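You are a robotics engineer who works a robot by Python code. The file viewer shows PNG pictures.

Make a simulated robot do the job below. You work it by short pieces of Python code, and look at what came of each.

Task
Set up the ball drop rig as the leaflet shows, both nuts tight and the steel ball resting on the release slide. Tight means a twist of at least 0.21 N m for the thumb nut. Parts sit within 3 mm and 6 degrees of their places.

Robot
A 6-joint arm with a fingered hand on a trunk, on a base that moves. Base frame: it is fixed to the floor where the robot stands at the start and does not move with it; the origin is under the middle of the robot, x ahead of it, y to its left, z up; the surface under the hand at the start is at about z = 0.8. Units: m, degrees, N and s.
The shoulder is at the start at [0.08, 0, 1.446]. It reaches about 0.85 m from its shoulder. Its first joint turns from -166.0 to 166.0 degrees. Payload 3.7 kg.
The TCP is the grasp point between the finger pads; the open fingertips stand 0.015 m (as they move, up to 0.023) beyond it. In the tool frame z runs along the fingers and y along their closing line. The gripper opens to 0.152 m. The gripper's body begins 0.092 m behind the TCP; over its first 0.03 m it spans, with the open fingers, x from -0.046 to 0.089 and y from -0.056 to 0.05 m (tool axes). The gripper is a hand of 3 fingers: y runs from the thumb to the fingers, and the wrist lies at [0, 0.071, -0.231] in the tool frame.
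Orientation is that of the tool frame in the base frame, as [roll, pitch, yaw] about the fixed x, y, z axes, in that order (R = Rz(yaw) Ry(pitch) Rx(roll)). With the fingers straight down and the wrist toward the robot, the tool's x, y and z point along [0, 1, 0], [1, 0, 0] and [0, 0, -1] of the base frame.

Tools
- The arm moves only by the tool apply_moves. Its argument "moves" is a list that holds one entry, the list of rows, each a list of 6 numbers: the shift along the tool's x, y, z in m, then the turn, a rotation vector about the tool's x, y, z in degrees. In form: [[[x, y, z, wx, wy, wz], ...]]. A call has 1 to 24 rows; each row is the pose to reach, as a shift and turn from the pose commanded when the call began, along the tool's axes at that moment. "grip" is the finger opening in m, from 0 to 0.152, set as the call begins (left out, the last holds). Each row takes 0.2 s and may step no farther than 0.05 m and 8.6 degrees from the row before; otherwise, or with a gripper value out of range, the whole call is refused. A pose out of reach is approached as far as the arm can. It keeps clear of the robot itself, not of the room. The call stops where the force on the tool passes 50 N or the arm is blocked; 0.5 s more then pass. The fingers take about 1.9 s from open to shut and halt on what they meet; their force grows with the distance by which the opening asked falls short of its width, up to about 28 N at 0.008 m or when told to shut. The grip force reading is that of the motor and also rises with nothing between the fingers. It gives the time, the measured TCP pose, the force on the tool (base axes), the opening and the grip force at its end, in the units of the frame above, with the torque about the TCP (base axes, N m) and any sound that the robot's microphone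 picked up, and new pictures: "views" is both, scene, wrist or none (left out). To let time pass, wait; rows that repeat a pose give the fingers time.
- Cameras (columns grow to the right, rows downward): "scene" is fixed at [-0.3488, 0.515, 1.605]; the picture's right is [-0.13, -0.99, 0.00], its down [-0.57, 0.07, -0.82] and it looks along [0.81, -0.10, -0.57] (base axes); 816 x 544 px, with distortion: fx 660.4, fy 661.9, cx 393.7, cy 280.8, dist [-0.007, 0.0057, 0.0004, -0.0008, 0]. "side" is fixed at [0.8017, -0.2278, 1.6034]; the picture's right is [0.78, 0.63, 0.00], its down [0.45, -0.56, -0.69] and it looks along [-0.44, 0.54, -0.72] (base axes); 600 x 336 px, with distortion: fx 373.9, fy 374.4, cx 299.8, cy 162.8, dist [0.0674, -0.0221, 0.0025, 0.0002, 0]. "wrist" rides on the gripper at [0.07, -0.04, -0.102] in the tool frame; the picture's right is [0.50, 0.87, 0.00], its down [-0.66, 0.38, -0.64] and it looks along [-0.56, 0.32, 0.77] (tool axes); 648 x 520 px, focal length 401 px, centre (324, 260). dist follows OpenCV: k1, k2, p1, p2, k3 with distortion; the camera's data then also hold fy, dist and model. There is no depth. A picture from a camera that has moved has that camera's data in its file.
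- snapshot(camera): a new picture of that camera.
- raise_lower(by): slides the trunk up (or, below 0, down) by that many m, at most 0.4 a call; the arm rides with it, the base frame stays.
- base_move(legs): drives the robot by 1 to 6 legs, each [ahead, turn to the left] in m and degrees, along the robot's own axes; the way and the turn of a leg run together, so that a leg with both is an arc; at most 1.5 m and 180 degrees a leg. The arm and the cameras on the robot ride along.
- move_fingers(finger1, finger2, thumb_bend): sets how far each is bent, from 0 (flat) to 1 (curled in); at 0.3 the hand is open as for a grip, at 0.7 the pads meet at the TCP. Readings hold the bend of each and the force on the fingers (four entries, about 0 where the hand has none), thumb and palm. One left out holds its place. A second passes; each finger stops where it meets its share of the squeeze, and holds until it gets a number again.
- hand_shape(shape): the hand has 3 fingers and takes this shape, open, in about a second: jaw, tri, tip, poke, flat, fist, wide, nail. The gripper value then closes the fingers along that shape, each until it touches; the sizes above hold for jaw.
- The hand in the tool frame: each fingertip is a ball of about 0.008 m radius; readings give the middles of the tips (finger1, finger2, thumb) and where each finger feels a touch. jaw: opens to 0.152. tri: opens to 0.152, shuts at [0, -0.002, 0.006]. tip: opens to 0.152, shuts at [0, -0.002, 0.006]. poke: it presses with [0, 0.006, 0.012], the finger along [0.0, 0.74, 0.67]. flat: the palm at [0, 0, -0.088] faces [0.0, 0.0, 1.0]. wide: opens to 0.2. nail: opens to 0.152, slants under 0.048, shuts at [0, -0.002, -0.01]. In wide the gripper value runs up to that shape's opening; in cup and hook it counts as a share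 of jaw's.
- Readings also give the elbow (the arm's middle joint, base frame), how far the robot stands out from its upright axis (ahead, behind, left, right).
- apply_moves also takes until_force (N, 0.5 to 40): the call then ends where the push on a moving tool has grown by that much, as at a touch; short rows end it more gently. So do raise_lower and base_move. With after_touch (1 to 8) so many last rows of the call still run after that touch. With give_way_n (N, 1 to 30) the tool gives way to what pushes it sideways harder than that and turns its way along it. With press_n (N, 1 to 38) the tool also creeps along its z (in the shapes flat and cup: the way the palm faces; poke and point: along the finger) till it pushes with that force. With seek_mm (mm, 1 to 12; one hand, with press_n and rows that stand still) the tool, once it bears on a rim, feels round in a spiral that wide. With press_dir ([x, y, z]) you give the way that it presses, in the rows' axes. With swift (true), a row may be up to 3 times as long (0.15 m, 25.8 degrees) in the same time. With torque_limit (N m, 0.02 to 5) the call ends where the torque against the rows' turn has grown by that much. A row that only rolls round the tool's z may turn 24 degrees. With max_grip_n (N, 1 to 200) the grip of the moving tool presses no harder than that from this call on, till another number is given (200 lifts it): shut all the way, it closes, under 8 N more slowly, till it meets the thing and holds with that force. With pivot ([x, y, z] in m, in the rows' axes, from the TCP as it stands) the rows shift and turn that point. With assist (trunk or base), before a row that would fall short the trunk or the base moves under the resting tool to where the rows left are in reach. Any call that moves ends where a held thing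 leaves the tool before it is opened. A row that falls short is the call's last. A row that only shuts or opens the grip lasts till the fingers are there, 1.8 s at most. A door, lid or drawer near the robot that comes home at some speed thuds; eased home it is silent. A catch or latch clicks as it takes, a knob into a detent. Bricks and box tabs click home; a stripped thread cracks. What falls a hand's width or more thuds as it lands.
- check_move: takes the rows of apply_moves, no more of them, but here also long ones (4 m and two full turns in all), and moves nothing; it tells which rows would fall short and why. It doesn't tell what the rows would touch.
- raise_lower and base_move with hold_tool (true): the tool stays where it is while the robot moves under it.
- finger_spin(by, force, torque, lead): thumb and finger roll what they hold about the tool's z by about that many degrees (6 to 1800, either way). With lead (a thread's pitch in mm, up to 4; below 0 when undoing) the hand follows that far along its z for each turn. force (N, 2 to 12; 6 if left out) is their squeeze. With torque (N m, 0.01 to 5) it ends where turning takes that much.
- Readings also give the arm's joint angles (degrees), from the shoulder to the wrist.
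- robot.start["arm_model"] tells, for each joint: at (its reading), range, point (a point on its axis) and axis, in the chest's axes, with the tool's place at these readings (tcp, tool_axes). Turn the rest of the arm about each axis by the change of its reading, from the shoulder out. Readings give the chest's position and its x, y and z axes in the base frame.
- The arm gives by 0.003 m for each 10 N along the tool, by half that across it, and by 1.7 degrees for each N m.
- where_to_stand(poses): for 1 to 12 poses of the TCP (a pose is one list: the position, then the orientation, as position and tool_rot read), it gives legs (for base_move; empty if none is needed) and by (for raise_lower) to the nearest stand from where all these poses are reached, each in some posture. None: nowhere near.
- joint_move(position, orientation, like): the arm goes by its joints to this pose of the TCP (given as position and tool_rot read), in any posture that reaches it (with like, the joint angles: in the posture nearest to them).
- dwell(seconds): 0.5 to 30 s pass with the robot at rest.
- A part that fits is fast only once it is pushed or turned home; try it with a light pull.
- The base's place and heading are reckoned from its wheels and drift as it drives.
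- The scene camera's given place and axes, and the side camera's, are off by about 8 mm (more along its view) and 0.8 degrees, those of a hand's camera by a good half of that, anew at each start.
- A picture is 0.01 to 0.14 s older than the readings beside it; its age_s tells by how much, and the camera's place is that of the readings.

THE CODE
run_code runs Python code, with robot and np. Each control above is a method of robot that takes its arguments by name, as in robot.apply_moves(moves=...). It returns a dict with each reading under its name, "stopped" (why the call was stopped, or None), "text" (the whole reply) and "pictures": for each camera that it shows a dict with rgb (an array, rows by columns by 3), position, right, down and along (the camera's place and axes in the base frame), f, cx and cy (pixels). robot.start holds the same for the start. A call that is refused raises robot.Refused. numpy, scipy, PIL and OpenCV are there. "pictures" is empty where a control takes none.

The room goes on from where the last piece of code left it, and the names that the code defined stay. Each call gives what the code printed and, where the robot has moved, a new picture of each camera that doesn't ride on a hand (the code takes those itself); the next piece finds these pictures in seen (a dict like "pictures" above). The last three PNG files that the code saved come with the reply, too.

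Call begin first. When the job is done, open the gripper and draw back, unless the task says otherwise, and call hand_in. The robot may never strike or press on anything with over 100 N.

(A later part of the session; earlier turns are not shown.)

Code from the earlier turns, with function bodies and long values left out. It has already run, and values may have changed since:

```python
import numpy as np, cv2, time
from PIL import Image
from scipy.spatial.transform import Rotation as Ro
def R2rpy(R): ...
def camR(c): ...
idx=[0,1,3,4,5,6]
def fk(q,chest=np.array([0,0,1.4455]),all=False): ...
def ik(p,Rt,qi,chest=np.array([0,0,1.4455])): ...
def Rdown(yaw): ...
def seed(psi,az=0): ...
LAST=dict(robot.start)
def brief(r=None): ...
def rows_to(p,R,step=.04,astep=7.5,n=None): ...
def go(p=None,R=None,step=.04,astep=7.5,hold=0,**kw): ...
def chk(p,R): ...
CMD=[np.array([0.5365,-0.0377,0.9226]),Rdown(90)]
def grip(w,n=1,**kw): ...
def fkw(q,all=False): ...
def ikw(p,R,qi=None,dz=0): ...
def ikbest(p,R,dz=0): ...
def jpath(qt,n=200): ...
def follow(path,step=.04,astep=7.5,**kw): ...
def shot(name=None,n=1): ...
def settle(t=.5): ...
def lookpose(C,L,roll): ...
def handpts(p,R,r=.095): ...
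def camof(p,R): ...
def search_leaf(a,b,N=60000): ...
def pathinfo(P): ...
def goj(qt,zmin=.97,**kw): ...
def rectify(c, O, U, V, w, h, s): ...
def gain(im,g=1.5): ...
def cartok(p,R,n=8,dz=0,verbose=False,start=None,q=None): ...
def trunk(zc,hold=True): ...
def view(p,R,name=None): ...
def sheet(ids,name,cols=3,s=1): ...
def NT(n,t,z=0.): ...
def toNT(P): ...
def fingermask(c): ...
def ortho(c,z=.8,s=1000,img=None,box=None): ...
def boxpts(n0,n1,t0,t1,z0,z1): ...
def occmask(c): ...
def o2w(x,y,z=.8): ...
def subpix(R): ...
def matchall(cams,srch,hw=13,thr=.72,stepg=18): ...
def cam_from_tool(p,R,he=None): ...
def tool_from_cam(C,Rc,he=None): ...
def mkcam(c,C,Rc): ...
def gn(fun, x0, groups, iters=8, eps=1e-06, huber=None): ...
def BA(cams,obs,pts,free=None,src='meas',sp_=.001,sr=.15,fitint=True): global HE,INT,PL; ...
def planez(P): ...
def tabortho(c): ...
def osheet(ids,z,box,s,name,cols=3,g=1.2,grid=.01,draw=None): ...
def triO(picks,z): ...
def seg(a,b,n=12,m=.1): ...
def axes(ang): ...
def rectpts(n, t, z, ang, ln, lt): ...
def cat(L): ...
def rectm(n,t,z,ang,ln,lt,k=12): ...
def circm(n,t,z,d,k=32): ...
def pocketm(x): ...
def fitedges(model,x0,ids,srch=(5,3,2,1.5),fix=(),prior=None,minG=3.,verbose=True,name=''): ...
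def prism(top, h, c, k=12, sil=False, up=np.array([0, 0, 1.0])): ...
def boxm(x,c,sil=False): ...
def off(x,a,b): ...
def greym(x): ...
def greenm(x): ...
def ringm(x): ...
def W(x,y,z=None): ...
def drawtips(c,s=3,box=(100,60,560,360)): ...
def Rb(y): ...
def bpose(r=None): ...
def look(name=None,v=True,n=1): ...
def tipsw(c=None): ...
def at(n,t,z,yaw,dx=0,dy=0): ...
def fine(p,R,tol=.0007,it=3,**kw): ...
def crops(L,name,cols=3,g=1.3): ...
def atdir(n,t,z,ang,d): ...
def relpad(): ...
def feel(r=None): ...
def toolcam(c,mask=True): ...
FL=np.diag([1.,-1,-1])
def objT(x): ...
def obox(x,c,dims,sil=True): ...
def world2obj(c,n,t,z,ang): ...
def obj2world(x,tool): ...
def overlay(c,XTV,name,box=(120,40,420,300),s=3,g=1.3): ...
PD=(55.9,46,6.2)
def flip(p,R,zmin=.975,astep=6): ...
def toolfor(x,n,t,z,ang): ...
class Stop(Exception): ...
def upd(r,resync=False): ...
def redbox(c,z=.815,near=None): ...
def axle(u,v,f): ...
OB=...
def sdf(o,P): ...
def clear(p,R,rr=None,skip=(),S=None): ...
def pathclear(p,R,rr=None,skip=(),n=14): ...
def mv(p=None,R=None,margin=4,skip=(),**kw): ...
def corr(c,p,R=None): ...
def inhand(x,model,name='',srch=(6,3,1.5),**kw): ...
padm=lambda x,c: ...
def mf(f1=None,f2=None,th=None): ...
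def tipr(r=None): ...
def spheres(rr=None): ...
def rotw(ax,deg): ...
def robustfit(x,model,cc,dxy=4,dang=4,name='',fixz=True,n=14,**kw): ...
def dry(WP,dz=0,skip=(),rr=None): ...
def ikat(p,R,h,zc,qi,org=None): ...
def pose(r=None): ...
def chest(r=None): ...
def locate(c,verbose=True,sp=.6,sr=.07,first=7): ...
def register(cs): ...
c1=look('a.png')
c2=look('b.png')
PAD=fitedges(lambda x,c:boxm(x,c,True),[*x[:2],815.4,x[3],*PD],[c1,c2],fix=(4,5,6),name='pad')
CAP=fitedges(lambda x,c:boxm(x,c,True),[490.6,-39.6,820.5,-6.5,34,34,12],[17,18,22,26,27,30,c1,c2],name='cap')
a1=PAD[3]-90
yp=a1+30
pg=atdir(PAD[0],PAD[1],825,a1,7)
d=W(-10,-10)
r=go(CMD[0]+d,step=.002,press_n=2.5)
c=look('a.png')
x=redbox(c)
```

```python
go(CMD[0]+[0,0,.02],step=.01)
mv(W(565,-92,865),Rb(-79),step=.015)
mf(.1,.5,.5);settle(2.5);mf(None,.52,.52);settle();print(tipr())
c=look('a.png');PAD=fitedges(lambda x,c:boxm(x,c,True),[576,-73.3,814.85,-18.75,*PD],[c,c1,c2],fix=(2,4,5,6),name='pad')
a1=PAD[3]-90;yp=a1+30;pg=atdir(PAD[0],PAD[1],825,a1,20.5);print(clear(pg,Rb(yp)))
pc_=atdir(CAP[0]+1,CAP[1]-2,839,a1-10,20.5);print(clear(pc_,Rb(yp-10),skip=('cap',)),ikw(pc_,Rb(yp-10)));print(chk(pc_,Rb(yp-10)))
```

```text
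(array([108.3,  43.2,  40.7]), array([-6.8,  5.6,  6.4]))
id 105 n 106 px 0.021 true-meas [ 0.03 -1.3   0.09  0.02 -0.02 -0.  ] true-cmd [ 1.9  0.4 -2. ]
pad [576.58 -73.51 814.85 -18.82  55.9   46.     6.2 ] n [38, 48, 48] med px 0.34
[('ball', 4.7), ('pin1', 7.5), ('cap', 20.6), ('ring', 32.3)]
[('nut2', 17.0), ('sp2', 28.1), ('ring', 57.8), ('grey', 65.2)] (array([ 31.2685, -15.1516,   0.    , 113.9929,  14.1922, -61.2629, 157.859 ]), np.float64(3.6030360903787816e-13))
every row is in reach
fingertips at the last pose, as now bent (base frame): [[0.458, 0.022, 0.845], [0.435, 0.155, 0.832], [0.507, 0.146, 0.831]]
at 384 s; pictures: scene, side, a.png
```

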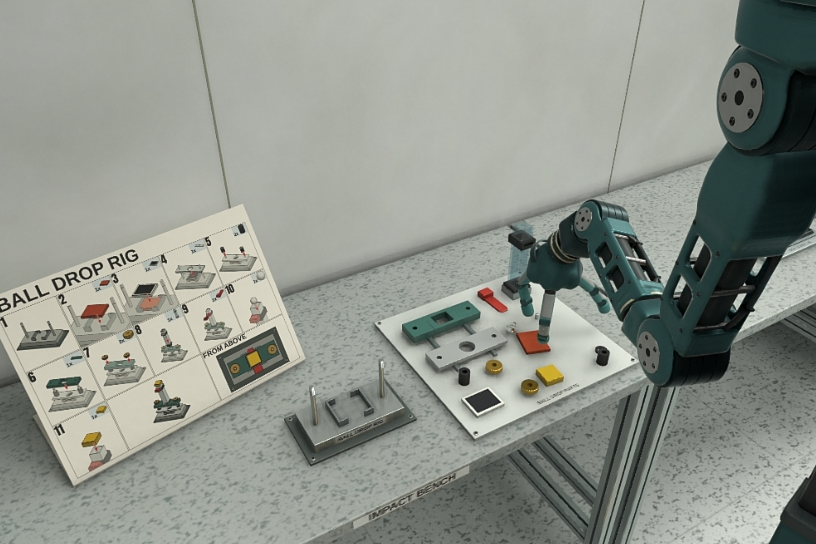

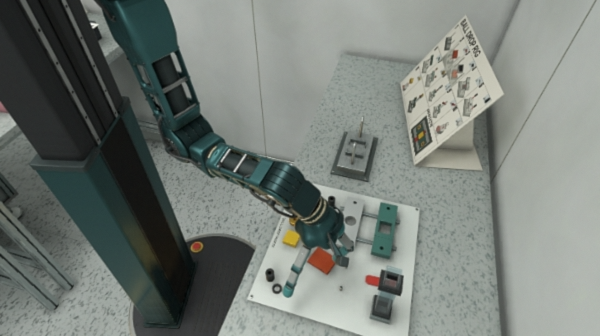

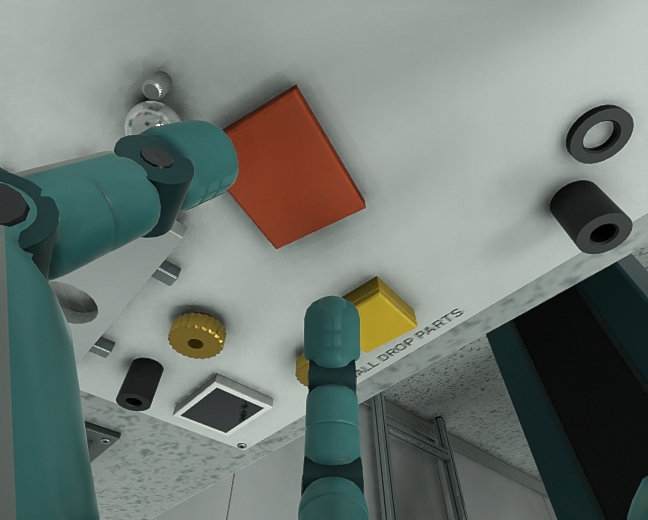

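```python
mf(None,.49,.48);settle(.5);mf(None,.515,.51);settle(.5);print(tipr())
pg=atdir(PAD[0],PAD[1],825,a1,21.5)
mv(*corr(c,pg+[0,0,.016],Rb(yp)),step=.008);c=look();print(toNT(c['tool'][0]-pg)*1000,R2rpy(c['tool'][1]),tipsw(c),clear(pg,Rb(yp)))
mv(*corr(c,pg+[0,0,.004]),step=.004,margin=1);feel()
r=go(CMD[0]+[0,0,-.008],step=.001,until_force=2.5,max_grip_n=6);settle();feel();c=look('a.png')
XP=inhand(world2obj(c,*PAD[:4]),padm,'before')
```

```text
(array([108.3,  45.2,  41.8]), array([-6.8,  5.3,  5.7]))
id 106 n 27 px 0.032 true-meas [ 0.24 -0.37  0.49  0.01  0.03 -0.03] true-cmd [ 1.5  1.7 -2.3]
[ 0.0986  1.4229 15.6895] [179.9792   0.4317 -56.612 ] [[ 534.2438 -194.8366  846.8023]
 [ 539.6974  -58.5659  835.6911]
 [ 610.8326  -84.7971  834.9722]] [('ball', 5.2), ('pin1', 7.3), ('cap', 19.2), ('ring', 32.7)]
t 389.4 bp [571.2 -95.5 829. ] -79.1 F [0.5, -0.8, 1.2] T [0.04, 0.0, 0.0] open 0.1193 gf 0.2 ff [0.1, 0.0, 0.0, 0.2] 
   tips [[93.8, 54.2, -6.8], [-38.9, 23.1, 5.3], [0.3, -41.8, 5.7]] touch None  
t 391.9 bp [569.3 -94.5 824.5] -79.1 F [-0.02, 0.23, 0.49] T [0.03, 0.02, 0.03] open 0.1183 gf 0.1 ff [0.1, 0.5, 0.0, 0.0] 
   tips [[93.8, 54.2, -6.8], [-39.5, 22.0, 5.5], [-0.4, -41.5, 4.9]] touch [None, [-0.0386, 0.0242, 0.0166], None]  
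id 107 few matches 3
before [-19.18 -10.68   8.3    0.01   0.29 -60.42] n [67] med px 0.04
at 392 s; pictures: scene, side, a.png
```

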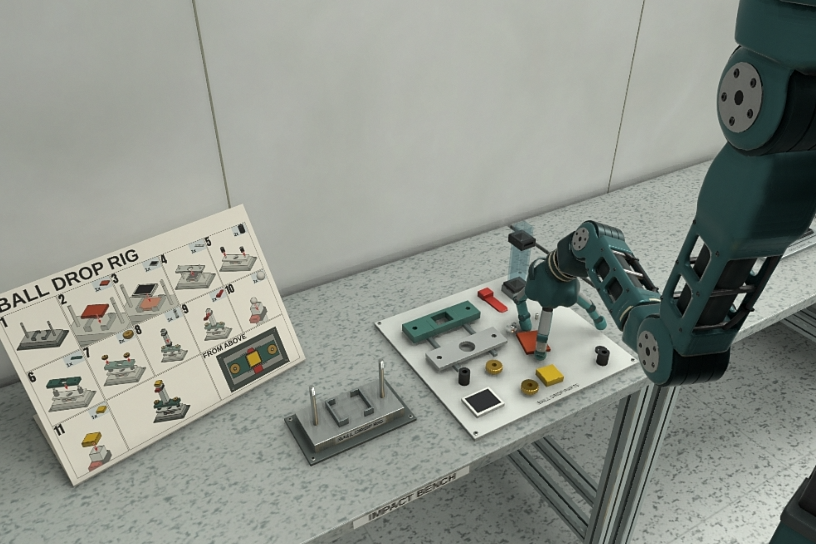

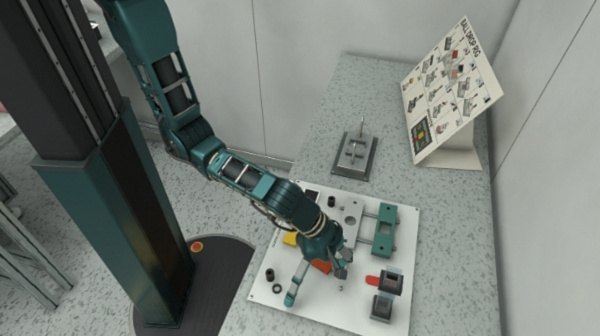

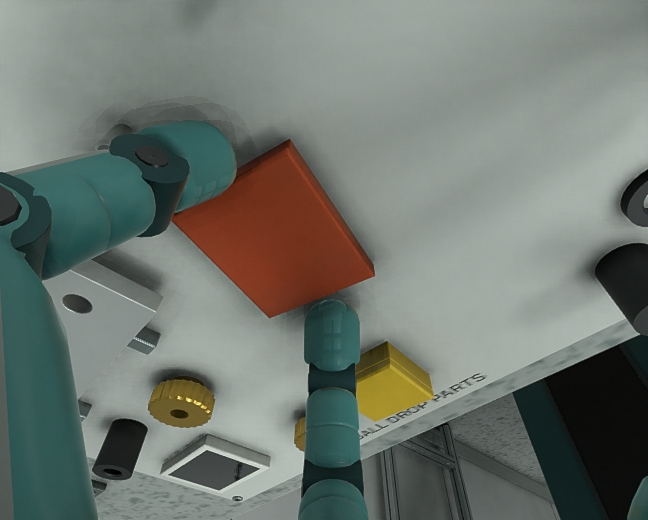

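```python
go(CMD[0]+atdir(0,0,-.3,a1+180,2));feel()
for k in range(4):
    mf(None,.57+.003*k,.57+.003*k);settle(.5);feel()
    tc_=LAST.get('touch') or [None]*3
    if min(LAST['finger forces'][1],LAST['finger forces'][4])>1.8 and tc_[1] and tc_[2] and max(tc_[1][2],tc_[2][2])<.0135: break
c=shot();XP=robustfit(XP,padm,toolcam(c),name='closed',n=6)
r=go(CMD[0]+[0,0,.005],step=.001);settle();feel();XP=inhand(XP,padm,'lifted');overlay(inhand.cc,padm(XP,inhand.cc),'a.png')
```

```text
t 393.1 bp [570.1 -93.  823.9] -79.1 F [0.6, 0.0, -0.2] T [0.0, -0.03, 0.02] open 0.1183 gf 0.0 ff [0.0, 0.1, 0.0, 0.1] 
   tips [[93.8, 54.2, -6.8], [-39.5, 22.0, 5.5], [-0.4, -41.5, 4.9]] touch None  
t 394.7 bp [570.7 -92.7 823.2] -79.1 F [0.94, 0.46, 2.0] T [0.05, -0.03, 0.01] open 0.1133 gf 3.7 ff [0.1, 2.8, 4.1, 0.0] 
   tips [[93.8, 54.2, -6.8], [-36.7, 22.0, 7.2], [-0.1, -34.2, 5.5]] touch [None, [-0.0349, 0.0166, 0.0094], [-0.0032, -0.0302, 0.0085]]  
closed [-20.    -8.25   7.5    1.27   0.8  -56.94] inliers 40
t 397.1 bp [569.  -92.6 830.1] -79.1 F [-0.04, -0.04, 0.18] T [0.0, -0.02, 0.0] open 0.1132 gf 0.3 ff [0.1, 0.1, 0.3, 0.0] 
   tips [[93.8, 54.2, -6.8], [-33.2, 19.0, 6.6], [0.0, -34.6, 6.3]] touch None  
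lifted [-16.74  -8.11   4.74   4.07  -0.33 -56.66] n [36] med px 0.31
at 397 s; pictures: scene, side, a.png
```

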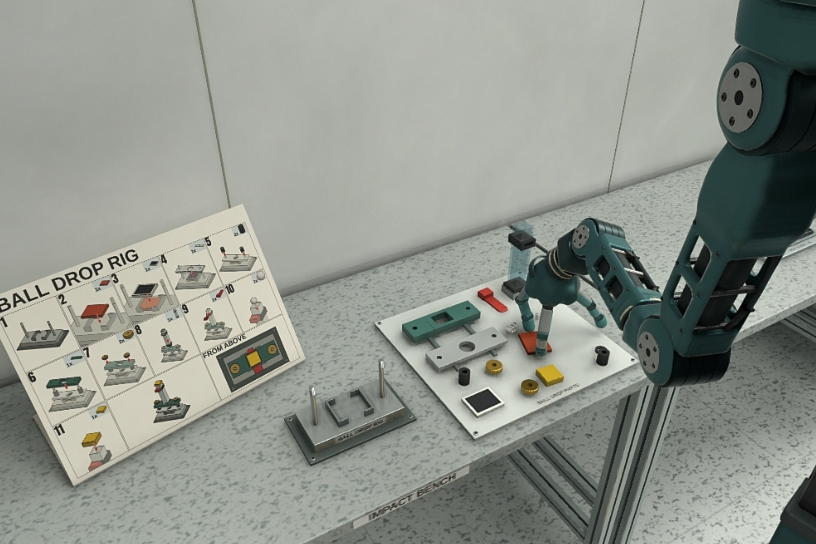

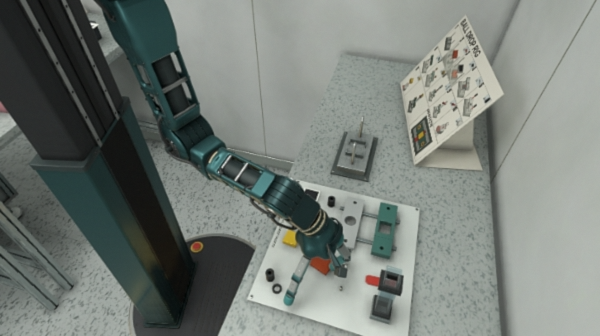

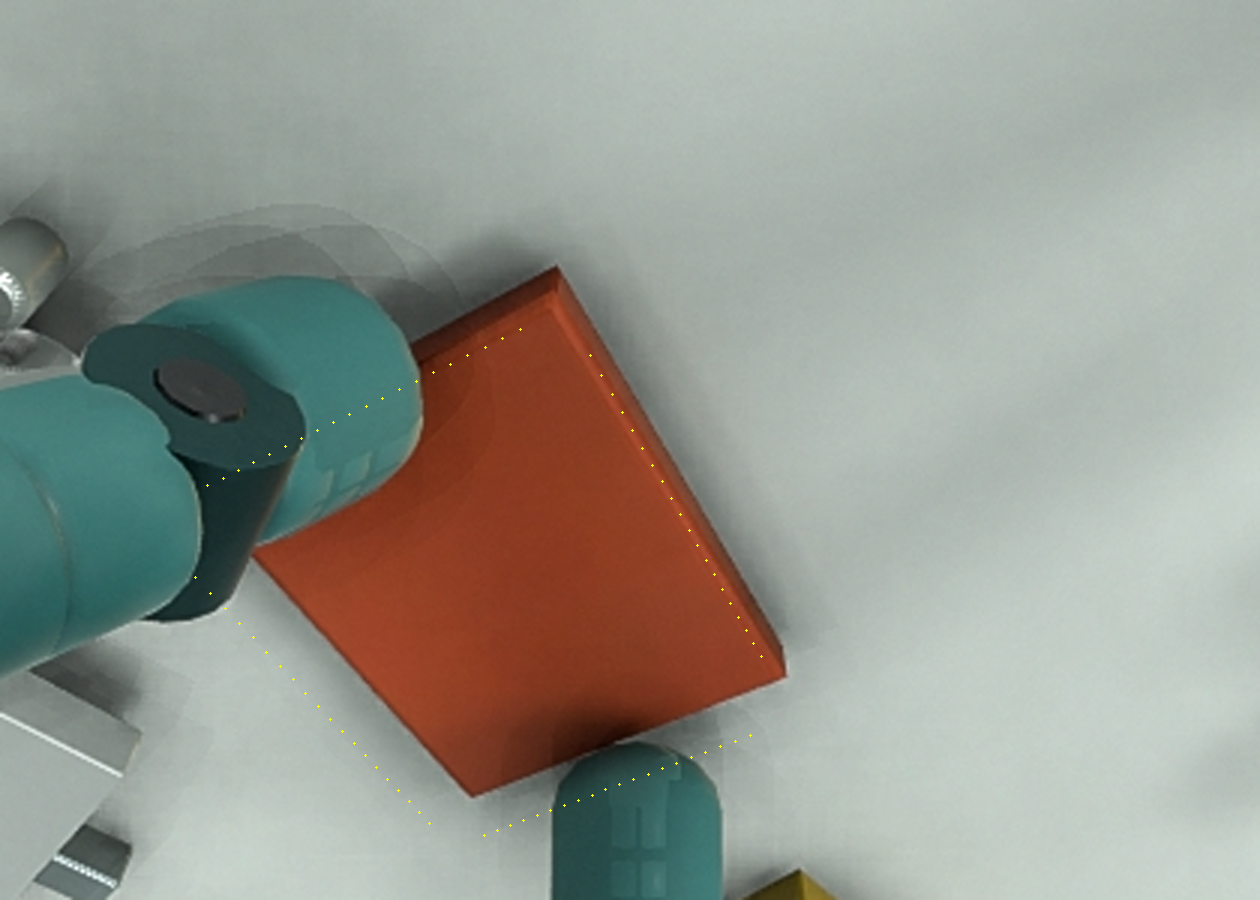

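```python
go(CMD[0]+[0,0,.002],max_grip_n=12);mf(None,.5,.51);settle(.5);print(tipr())
c=look(v=False);x=redbox(c);print(x)
go(CMD[0]+[0,0,-.0075],step=.002,max_grip_n=3);feel()
mf(None,.55,.555);settle(.5);feel()
r=go(CMD[0]+W(-10,-42),step=.003);feel()
go(CMD[0],max_grip_n=12);mf(None,.49,.49);go(CMD[0]+[0,0,.03],step=.01)
grip(.078,3);mv(W(566,-108,855),Rb(-20),step=.02);c=look('a.png');x=redbox(c);print(x)
PAD=fitedges(lambda x,c:boxm(x,c,True),[*x[:2],814.85,x[3],*PD],[c],fix=(2,4,5,6),name='pad')
```

```text
(array([108.3,  46. ,  41.9]), array([-6.8,  6.6,  4.7]))
[573.6853637695312, -76.30718231201172, 815.0, -20.241294860839844, 57.1612434387207, 47.29885482788086]
t 401.0 bp [568.2 -93.9 823.1] -79.1 F [-0.5, -0.7, 0.7] T [0.03, 0.05, 0.02] open 0.1181 gf 0.2 ff [0.0, 0.6, 0.1, 0.0] 
   tips [[93.8, 54.2, -6.8], [-39.6, 23.4, 6.6], [0.2, -40.2, 5.3]] touch [None, [-0.0394, 0.0247, 0.0159], None]  
t 402.4 bp [568.5 -94.1 823.2] -79.1 F [0.67, -0.23, 0.48] T [-0.01, 0.04, 0.0] open 0.1136 gf 1.4 ff [0.0, 1.9, 1.4, 0.0] 
   tips [[93.8, 54.2, -6.8], [-38.8, 21.9, 5.8], [0.4, -34.5, 4.8]] touch [None, [-0.0353, 0.0172, 0.01], [-0.0032, -0.0301, 0.0084]]  
t 403.9 bp [ 566.1 -105.6  823.8] -79.3 F [-0.2, -0.1, 0.9] T [0.01, 0.04, 0.0] open 0.1148 gf 0.1 ff [0.0, 1.2, 0.5, 0.0] 
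   tips [[93.8, 54.2, -6.8], [-38.8, 21.9, 5.8], [-0.1, -35.7, 5.8]] touch [None, [-0.0348, 0.0194, 0.0114], [-0.0038, -0.0297, 0.0088]] stopped in row 6: the held thing left the tool; the commanded pose is now the measured one 
id 112 n 83 px 0.028 true-meas [ 0.62  0.02  0.49 -0.03 -0.08 -0.09] true-cmd [0.8 0.8 1.1]
[570.3373413085938, -89.28231048583984, 815.0, -21.914451599121094, 56.57615661621094, 46.01319122314453]
pad [569.94 -89.31 814.85 -21.78  55.9   46.     6.2 ] n [47] med px 0.32
at 412 s; pictures: scene, side, a.png
```

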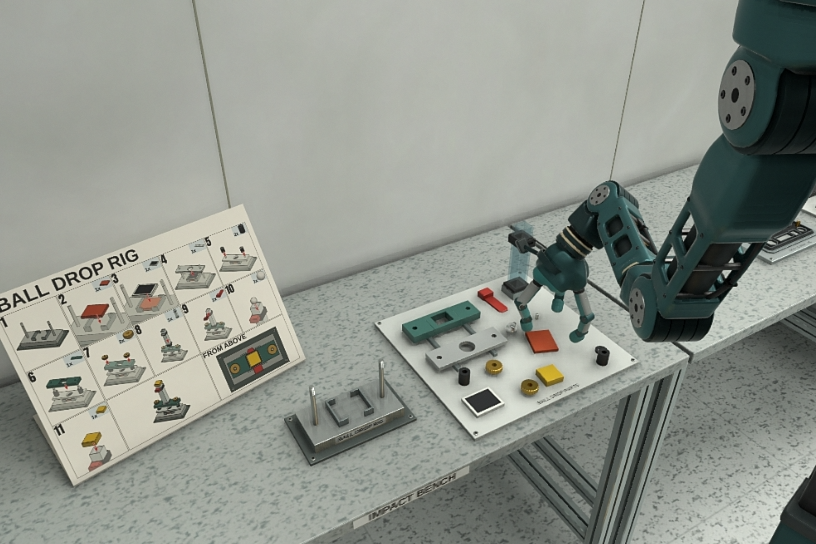

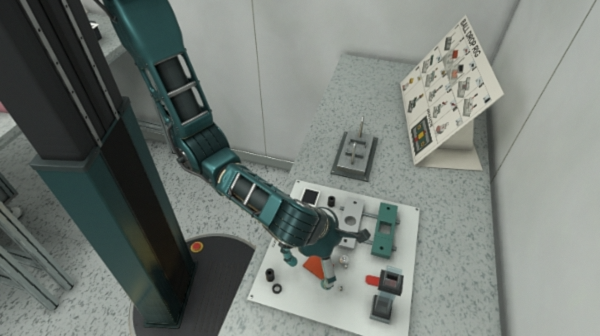

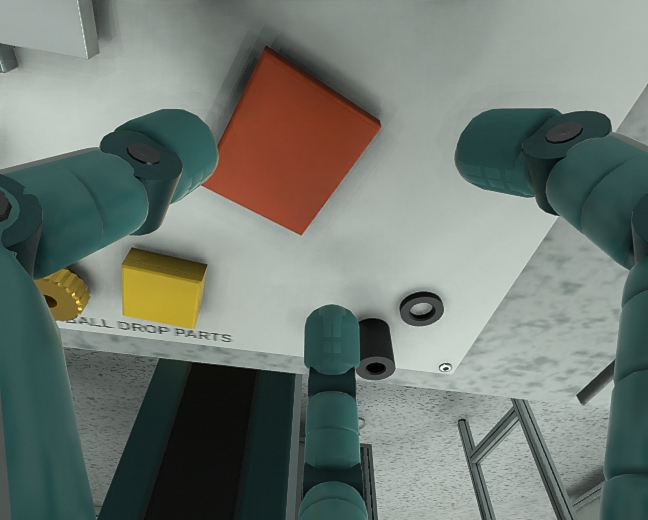

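```python
def gothru(p,R=None,tries=6,**kw):
    p=np.array(p,float);R=CMD[1].copy() if R is None else R
    for k in range(tries):
        r=go(p,R,**kw)
        if not r['stopped']: return r
        print('  stop:',r['stopped'][:60],np.round(bpose()[0],1),LAST['finger forces'])
        if 'left the tool' not in r['stopped']: raise Stop(r['stopped'])
    return r
mf(.5,.5,.565);settle(.7);print(tipr())
a1=PAD[3]+90;yp=a1-90;pg=atdir(PAD[0],PAD[1],824.8,a1,8);print(clear(pg,Rb(yp)))
mv(*corr(c,pg+[0,0,.014],Rb(yp)),step=.01);c=look();mv(*corr(c,pg),step=.004,margin=2);feel()
go(CMD[0],max_grip_n=4);mf(.55,.55,.65);settle(.5);feel();shot('a.png')
gothru(CMD[0]+W(-4,-25),step=.003);feel()
pc_=CMD[0]+atdir(0,0,0,a1,-8);p0,R0=CMD[0].copy(),CMD[1].copy()
for an in (-23,-46,-68):
    A=rotw([0,0,1],an);pp=pc_+A@(p0-pc_);print(pathclear(pp,A@R0));assert cartok(pp,A@R0,verbose=True) is not None
    gothru(pp,A@R0,astep=2.5);feel()
c=look('b.png');print(redbox(c))
```

```text
(array([46.1, 46.1, 35.6]), array([5.5, 5.4, 5.9]))
[('grey', 6.1), ('pin2', 13.7), ('ball', 20.0), ('cap', 24.2)]
id 113 n 20 px 0.04 true-meas [-0.98 -0.37 -0.53  0.03 -0.02  0.03] true-cmd [-0.1  0.8  0.1]
t 415.8 bp [573.  -82.2 824. ] -21.6 F [0.5, -0.7, 0.3] T [0.04, -0.01, -0.01] open 0.0554 gf 0.1 ff [0.0, 0.1, 0.0, 0.0] 
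   tips [[39.9, 23.1, 5.5], [-40.2, 22.6, 5.4], [0.2, -35.6, 5.9]] touch None  
t 417.9 bp [573.3 -81.  824.5] -21.6 F [-0.43, -0.03, 1.71] T [0.04, -0.01, 0.0] open 0.0454 gf 2.5 ff [1.7, 1.5, 1.1, 0.0] 
   tips [[35.4, 19.9, 5.9], [-33.5, 18.9, 5.8], [-0.6, -30.0, 7.6]] touch [[0.0293, 0.0196, 0.0098], [-0.0274, 0.0192, 0.0097], [0.0012, -0.0326, 0.0176]]  
t 420.2 bp [ 568.5 -105.4  825.7] -21.4 F [-0.5, 1.6, 3.2] T [0.04, -0.01, -0.01] open 0.0447 gf 3.1 ff [1.9, 2.1, 1.7, 0.0] 
   tips [[34.3, 20.3, 5.6], [-33.5, 18.9, 5.8], [-0.6, -30.0, 7.6]] touch [[0.0291, 0.0197, 0.0096], [-0.0264, 0.0186, 0.0098], [0.0008, -0.032, 0.0171]]  
[('ball', 14.2), ('pin1', 23.2), ('pin2', 24.5)]
t 422.6 bp [ 571.1 -109.   824.5] -44.6 F [0.0, -1.2, 1.6] T [-0.01, 0.03, 0.02] open 0.044 gf 0.9 ff [1.2, 1.4, 0.1, 0.0] 
   tips [[33.0, 18.5, 6.3], [-34.4, 19.1, 6.9], [0.1, -29.4, 8.4]] touch [[0.0286, 0.0191, 0.012], [-0.0271, 0.019, 0.0111], None]  
[('ball', 14.6), ('pin1', 21.4), ('pin2', 26.4)]
t 425.0 bp [ 573.4 -112.6  825.6] -67.5 F [0.3, -0.3, 3.4] T [-0.03, 0.05, 0.04] open 0.0434 gf 2.3 ff [2.2, 2.0, 0.0, 0.1] 
   tips [[33.0, 18.5, 6.3], [-33.7, 19.4, 6.7], [0.1, -29.4, 8.4]] touch [[0.0267, 0.0189, 0.0101], [-0.028, 0.019, 0.0105], None]  
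[('pin2', 13.9), ('ball', 21.4), ('pin1', 23.2)]
t 427.0 bp [ 573.7 -114.3  826. ] -89.6 F [0.6, -0.2, 0.6] T [-0.05, 0.03, 0.04] open 0.0434 gf 1.5 ff [1.9, 1.3, 0.0, 0.1] 
   tips [[33.0, 18.5, 6.3], [-33.7, 19.4, 6.7], [0.1, -29.4, 8.4]] touch [[0.0279, 0.019, 0.0096], [-0.0274, 0.0188, 0.0111], None]  
id 115 few matches 0
[565.7691650390625, -114.10592651367188, 815.0, -85.26476240158081, 58.28826904296875, 46.28843688964844]
at 428 s; pictures: scene, side, a.png, b.png
```

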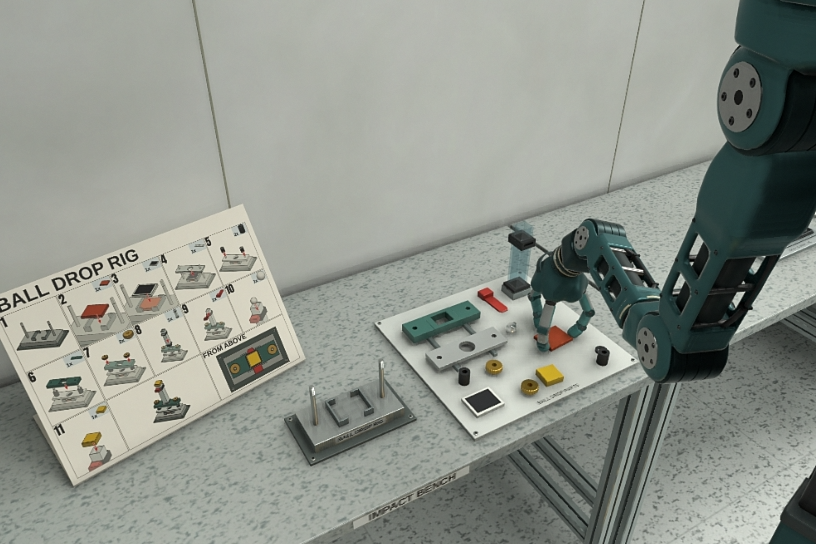

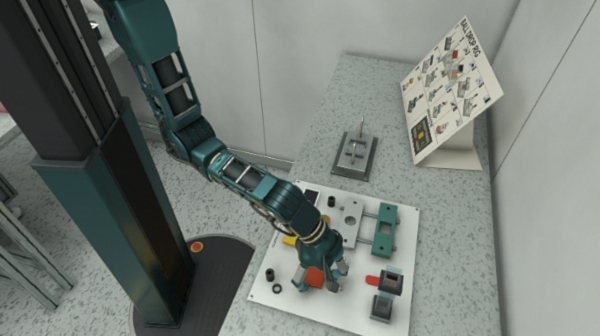

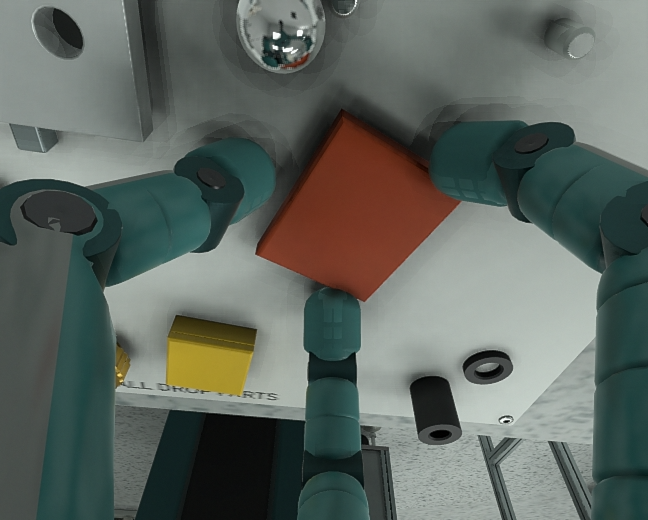

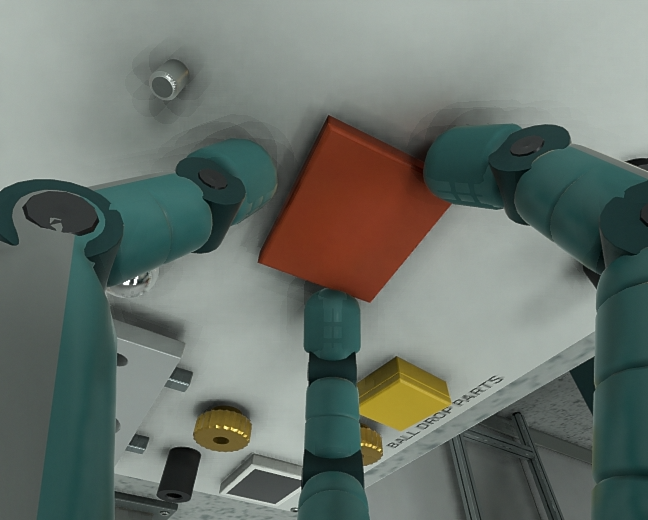

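```python
go(CMD[0],max_grip_n=12);mf(.49,.49,.53);go(CMD[0]+[0,0,.028],step=.01);c=look(v=False);x=redbox(c)
PAD=fitedges(lambda x,c:boxm(x,c,True),[*x[:2],814.85,x[3],*PD],[c],fix=(2,4,5,6),name='pad')
yp=PAD[3]+90
grip(.068,2);trunk(1.415)
mv(W(PAD[0],PAD[1],850),Rb(yp),step=.01);c=look('a.png')
PAD=fitedges(lambda x,c:boxm(x,c,True),PAD,[c],fix=(2,4,5,6),name='pad')
mv(*corr(c,W(PAD[0],PAD[1],825.3),Rb(yp)),step=.005);feel()
grip(.058,2);feel()
mv(CMD[0]+W(0,-30),Rb(0),step=.003,astep=1);feel()
mv(CMD[0]+W(0,-50),step=.003);feel();c=look('b.png');print(redbox(c))
```

```text
pad [ 565.69 -113.48  814.85  -85.56   55.9    46.      6.2 ] n [48] med px 0.22
id 117 n 153 px 0.037 true-meas [ 0.   -0.7  -0.56 -0.04 -0.01 -0.18] true-cmd [ 0.1 -0.8  0.1]
pad [ 565.82 -114.27  814.85  -85.54   55.9    46.      6.2 ] n [48] med px 0.23
t 437.1 bp [ 565.4 -114.8  824.2] 4.7 F [-0.9, 0.1, -1.0] T [0.0, 0.03, 0.01] open 0.068 gf 0.0 ff [0.1, 0.0, 0.0, 0.0] 
   tips [[36.6, 20.9, 6.1], [-37.1, 20.6, 5.8], [0.3, -41.2, 6.1]] touch None  
t 438.2 bp [ 565.3 -114.7  824.2] 4.7 F [0.04, 0.14, 0.04] T [0.0, 0.01, 0.01] open 0.0599 gf 0.1 ff [0.1, 0.0, 0.0, 0.0] 
   tips [[32.9, 18.5, 5.7], [-32.2, 18.1, 6.0], [-0.2, -38.0, 5.7]] touch None  
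t 440.6 bp [ 565.2 -144.2  825.2] 0.1 F [0.3, 0.2, 0.2] T [0.02, -0.02, 0.02] open 0.0599 gf 0.2 ff [0.1, 0.0, 0.4, 0.1] 
   tips [[32.4, 19.3, 5.5], [-32.2, 19.2, 5.6], [-0.2, -38.0, 5.7]] touch [None, None, [-0.0007, -0.0317, 0.0109]]  
t 444.4 bp [ 567.7 -193.   825.5] 0.1 F [0.4, 0.3, 0.0] T [0.03, 0.0, 0.0] open 0.0589 gf 0.0 ff [0.0, 0.0, 0.7, 0.0] 
   tips [[32.4, 19.3, 5.5], [-32.2, 19.2, 5.6], [0.1, -36.2, 5.8]] touch [None, None, [0.0005, -0.0325, 0.0107]]  
id 118 n 82 px 0.05 true-meas [-1.02 -1.72  0.35 -0.    0.05 -0.09] true-cmd [ 0.5 -0.5  0.8]
[567.8736572265625, -192.27850341796875, 815.0, -87.0923683643341, 56.12808609008789, 45.92527389526367]
at 445 s; pictures: scene, side, a.png, b.png
```

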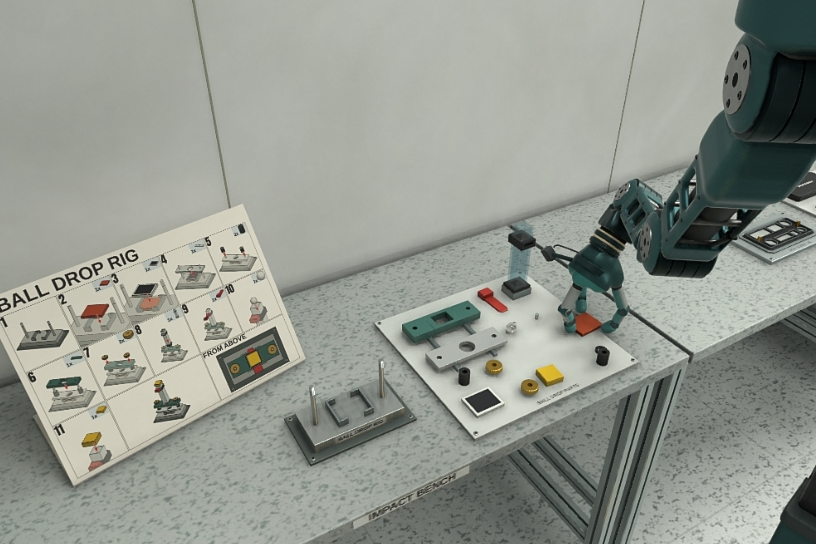

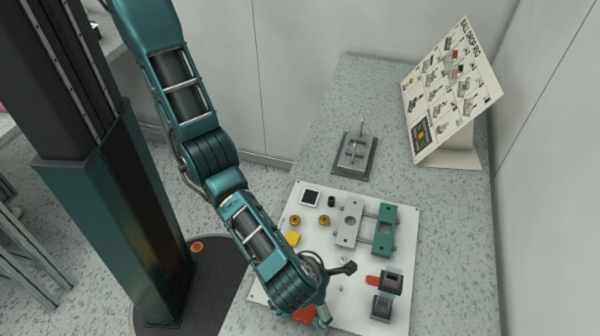

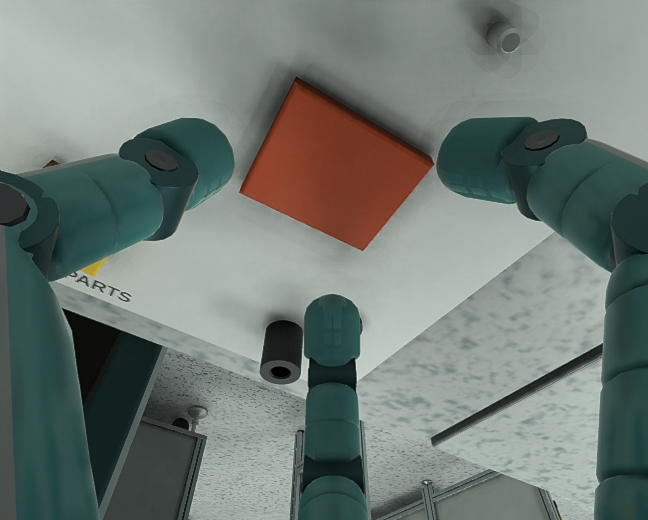

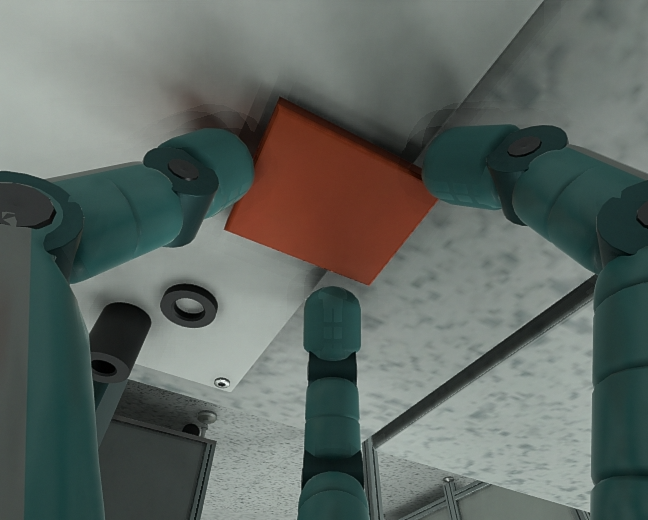

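```python
mv(CMD[0]+W(-1,-28),Rb(-1.5),step=.002);feel()
grip(.068,2);settle();c=look('a.png')
x0=world2obj(c,567,-221,812.3,-88);x0[3]+=11.5
cc=toolcam(c);cands=[robustfit(x0+[0,0,0,d,0,0],padm,cc,n=5,name='ramp') for d in (0,-23)]
for x in cands: print(obj2world(x,c['tool']))
Image.fromarray(np.hstack([overlay(cc,padm(x,cc),None,box=(170,40,320,300)) for x in cands])).save('b.png')
```

```text
t 448.2 bp [ 566.1 -220.1  825.1] -1.5 F [0.8, 0.6, 0.6] T [0.04, 0.02, 0.02] open 0.0585 gf 0.1 ff [0.0, 0.0, 1.2, 0.0] 
   tips [[32.4, 19.3, 5.5], [-32.2, 19.2, 5.6], [0.4, -37.3, 6.3]] touch [None, None, [-0.0006, -0.0314, 0.0102]]  
id 119 n 57 px 0.082 true-meas [ 0.01 -1.65  0.3  -0.08  0.05  0.08] true-cmd [0.7 0.  0.1]
ramp [ 1.42 -2.67 12.13 12.86 -0.36 88.38] inliers 80
ramp [  0.79  -3.65  12.45 -12.34  -0.22  88.49] inliers 36
[ 567.2503 -219.2587  813.1514  -89.8967   -0.0912  -12.2093]
[ 566.6441 -218.272   812.8214  -89.9304    0.4334   12.7793]
at 450 s; pictures: scene, side, a.png, b.png
```

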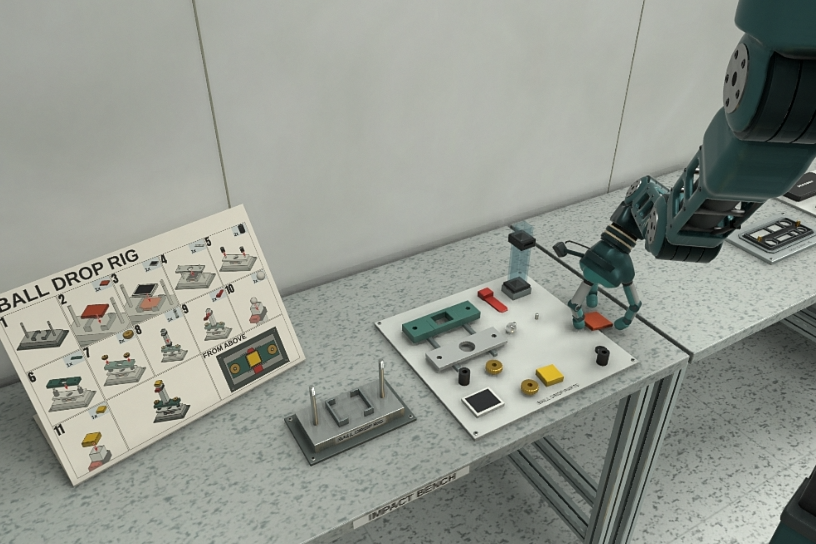

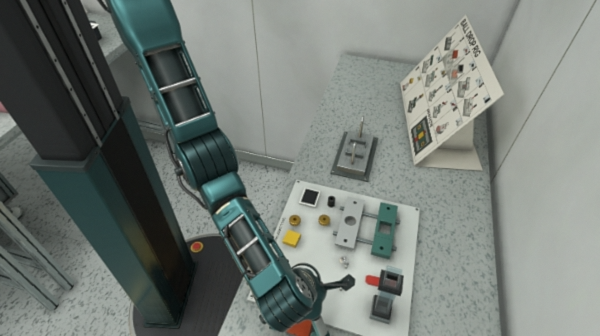

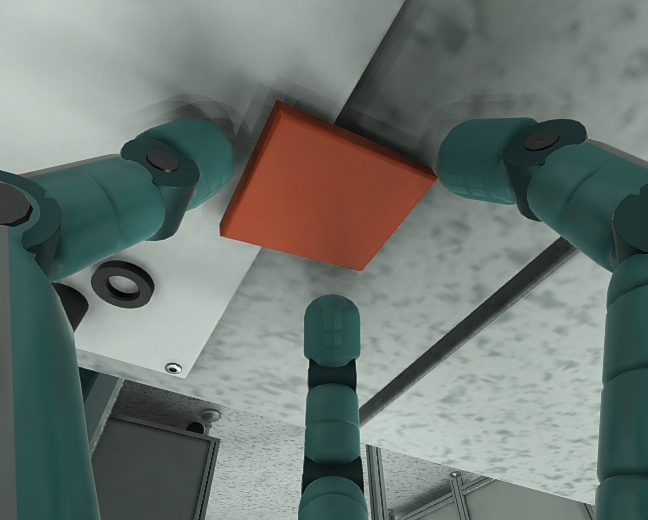

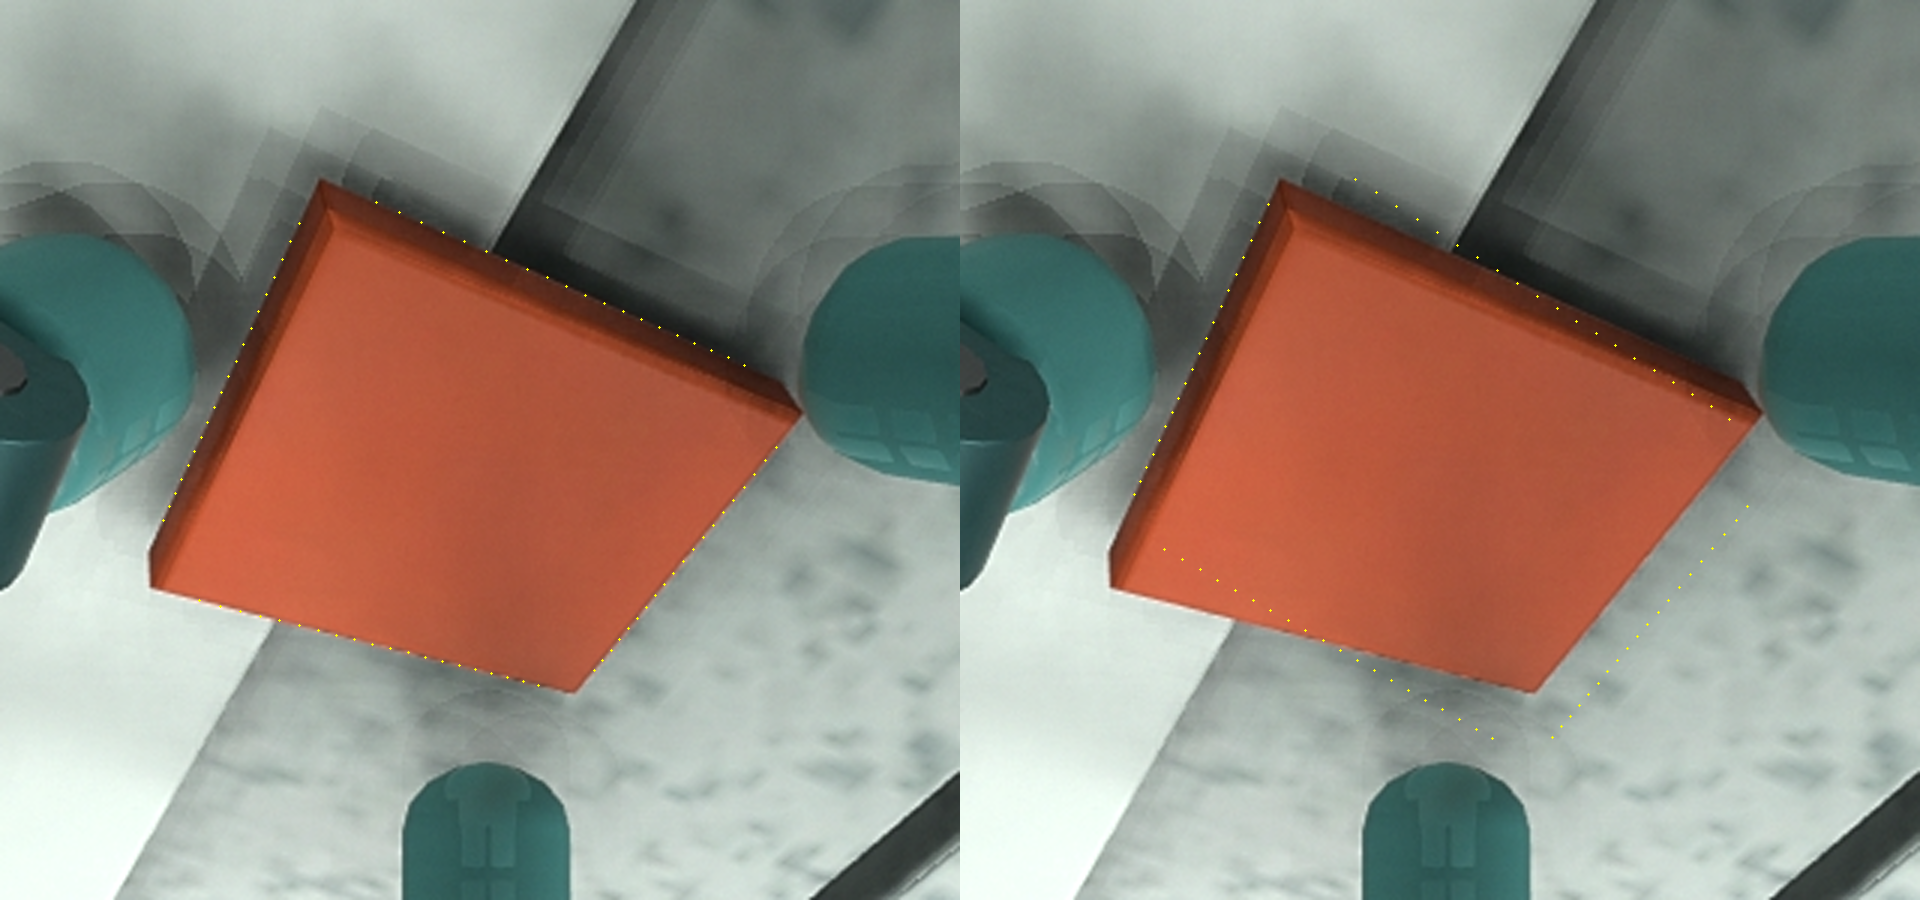

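```python
XR=cands[0];p_,R_=objT(XR);Pw=c['tool'][0]+c['tool'][1]@p_;Qw=c['tool'][1]@R_
def toolforT(x,Pw,Qw):
    p,R=objT(x);Rt=Qw@R.T;return Pw-Rt@p,Rt
xd=[0,17,4.3,0,0,90];pg,Rg=toolforT(xd,Pw,Qw);print(toNT(pg)*1000,R2rpy(Rg),ikw(pg,Rg))
mf(.515,.515,.1);settle(3);print(tipr())
print(clear(pg,Rg))
mv(*corr(c,pg+[0,0,.012],Rg),step=.005,astep=3);c=look('a.png');print(toNT(c['tool'][0]-pg)*1000,Ro.from_matrix(c['tool'][1]@Rg.T).as_rotvec()*57.3);feel()
```

```text
[ 567.2136 -203.5655  820.9752] [-167.6965   -0.1106   22.5791] (array([ 55.3607,  45.5528,   0.    ,  13.4799,  36.0466, -96.9144,  39.271 ]), np.float64(5.0821892796953385))
(array([ 44.7,  44.3, 106. ]), array([ 5.2,  6.2, -6. ]))
[('ring', 44.5), ('head', 49.4), ('ball', 53.2), ('tube', 57.0)]
fail at 8 / 8 [ 56.  47.  13.  36. -99.  40.] 1.6
Traceback (most recent call last):
  File "code72", line 8, in <module>
    mv(*corr(c,pg+[0,0,.012],Rg),step=.005,astep=3);c=look('a.png');print(toNT(c['tool'][0]-pg)*1000,Ro.from_matrix(c['tool'][1]@Rg.T).as_rotvec()*57.3);feel()
    ~~^^^^^^^^^^^^^^^^^^^^^^^^^^^^^^^^^^^^^^^^^^^^^
  File "code43", line 39, in mv
    if cartok(p,R,verbose=True) is None: raise Exception('unreachable %s'%(toNT(p),))
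                                         ^^^^^^^^^^^^^^^^^^^^^^^^^^^^^^^^^^^^^^^^^^^^
Exception: unreachable [ 0.5665 -0.2033  0.8328]
at 454 s; pictures: scene, side
```

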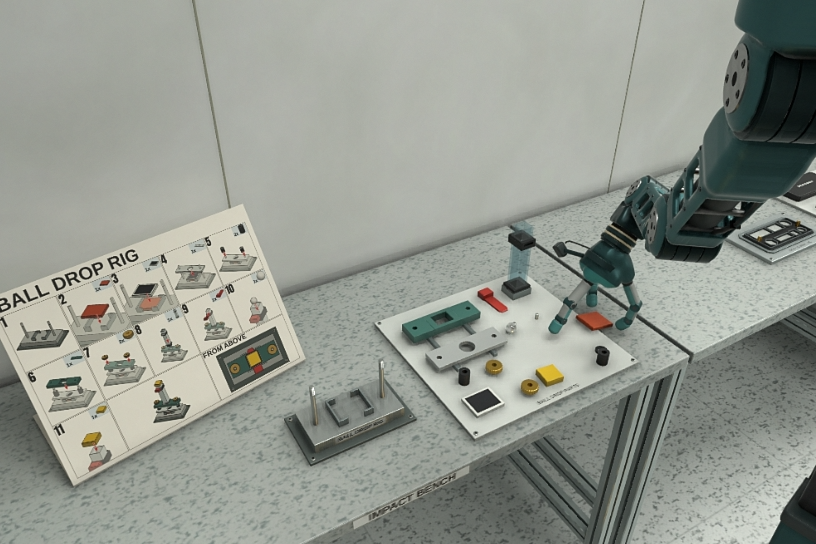

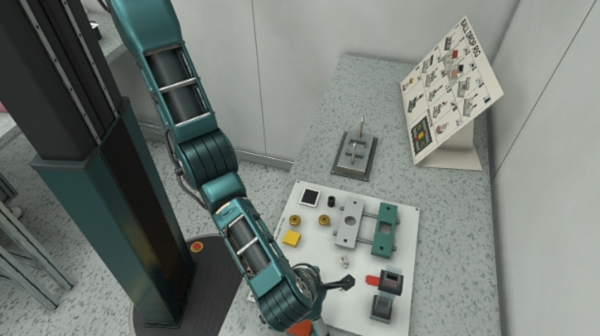

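```python
for zc in (1.395,1.385,1.375): print(zc,[(np.round(q[idx]).tolist(),float(round(e,1))) for q,e in [ikw(pg+[0,0,h],Rg,None,zc-LAST['chest position'][2]) for h in (0,.025)]])
mv(pg+[0,0,.022],Rb(0)@rotw([1,0,0],0),step=.01)
trunk(1.385)
mv(pg+[0,0,.018],Rg,step=.005,astep=3);c=look('a.png');print(toNT(c['tool'][0]-pg)*1000,Ro.from_matrix(c['tool'][1]@Rg.T).as_rotvec()*57.3);feel()
def T2x(c,Pw,Qw):
    p,R=c['tool'];e=Ro.from_matrix(R.T@Qw@FL).as_euler('zxy',degrees=True);return np.r_[R.T@(Pw-p)*1000,e[1],e[2],e[0]]
x=T2x(c,Pw,Qw);print(x);XR=fitedges(padm,x,[toolcam(c)],name='ramp')
```

```text
1.395 [([55.0, 42.0, 25.0, 37.0, -105.0, 44.0], 0.0), ([55.0, 37.0, 42.0, 40.0, -114.0, 52.0], 0.0)]
1.385 [([55.0, 39.0, 33.0, 38.0, -109.0, 48.0], 0.0), ([55.0, 37.0, 43.0, 40.0, -115.0, 53.0], 3.0)]
1.375 [([55.0, 38.0, 39.0, 39.0, -112.0, 51.0], 0.0), ([55.0, 39.0, 40.0, 40.0, -115.0, 54.0], 9.4)]
fail at 8 / 8 [  55.   37.   42.   40. -114.   52.] 0.0
Traceback (most recent call last):
  File "code73", line 5, in <module>
    mv(pg+[0,0,.018],Rg,step=.005,astep=3);c=look('a.png');print(toNT(c['tool'][0]-pg)*1000,Ro.from_matrix(c['tool'][1]@Rg.T).as_rotvec()*57.3);feel()
    ~~^^^^^^^^^^^^^^^^^^^^^^^^^^^^^^^^^^^^
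  File "code43", line 39, in mv
    if cartok(p,R,verbose=True) is None: raise Exception('unreachable %s'%(toNT(p),))
                                         ^^^^^^^^^^^^^^^^^^^^^^^^^^^^^^^^^^^^^^^^^^^^
Exception: unreachable [ 0.5672 -0.2036  0.839 ]
at 457 s; pictures: scene, side
```

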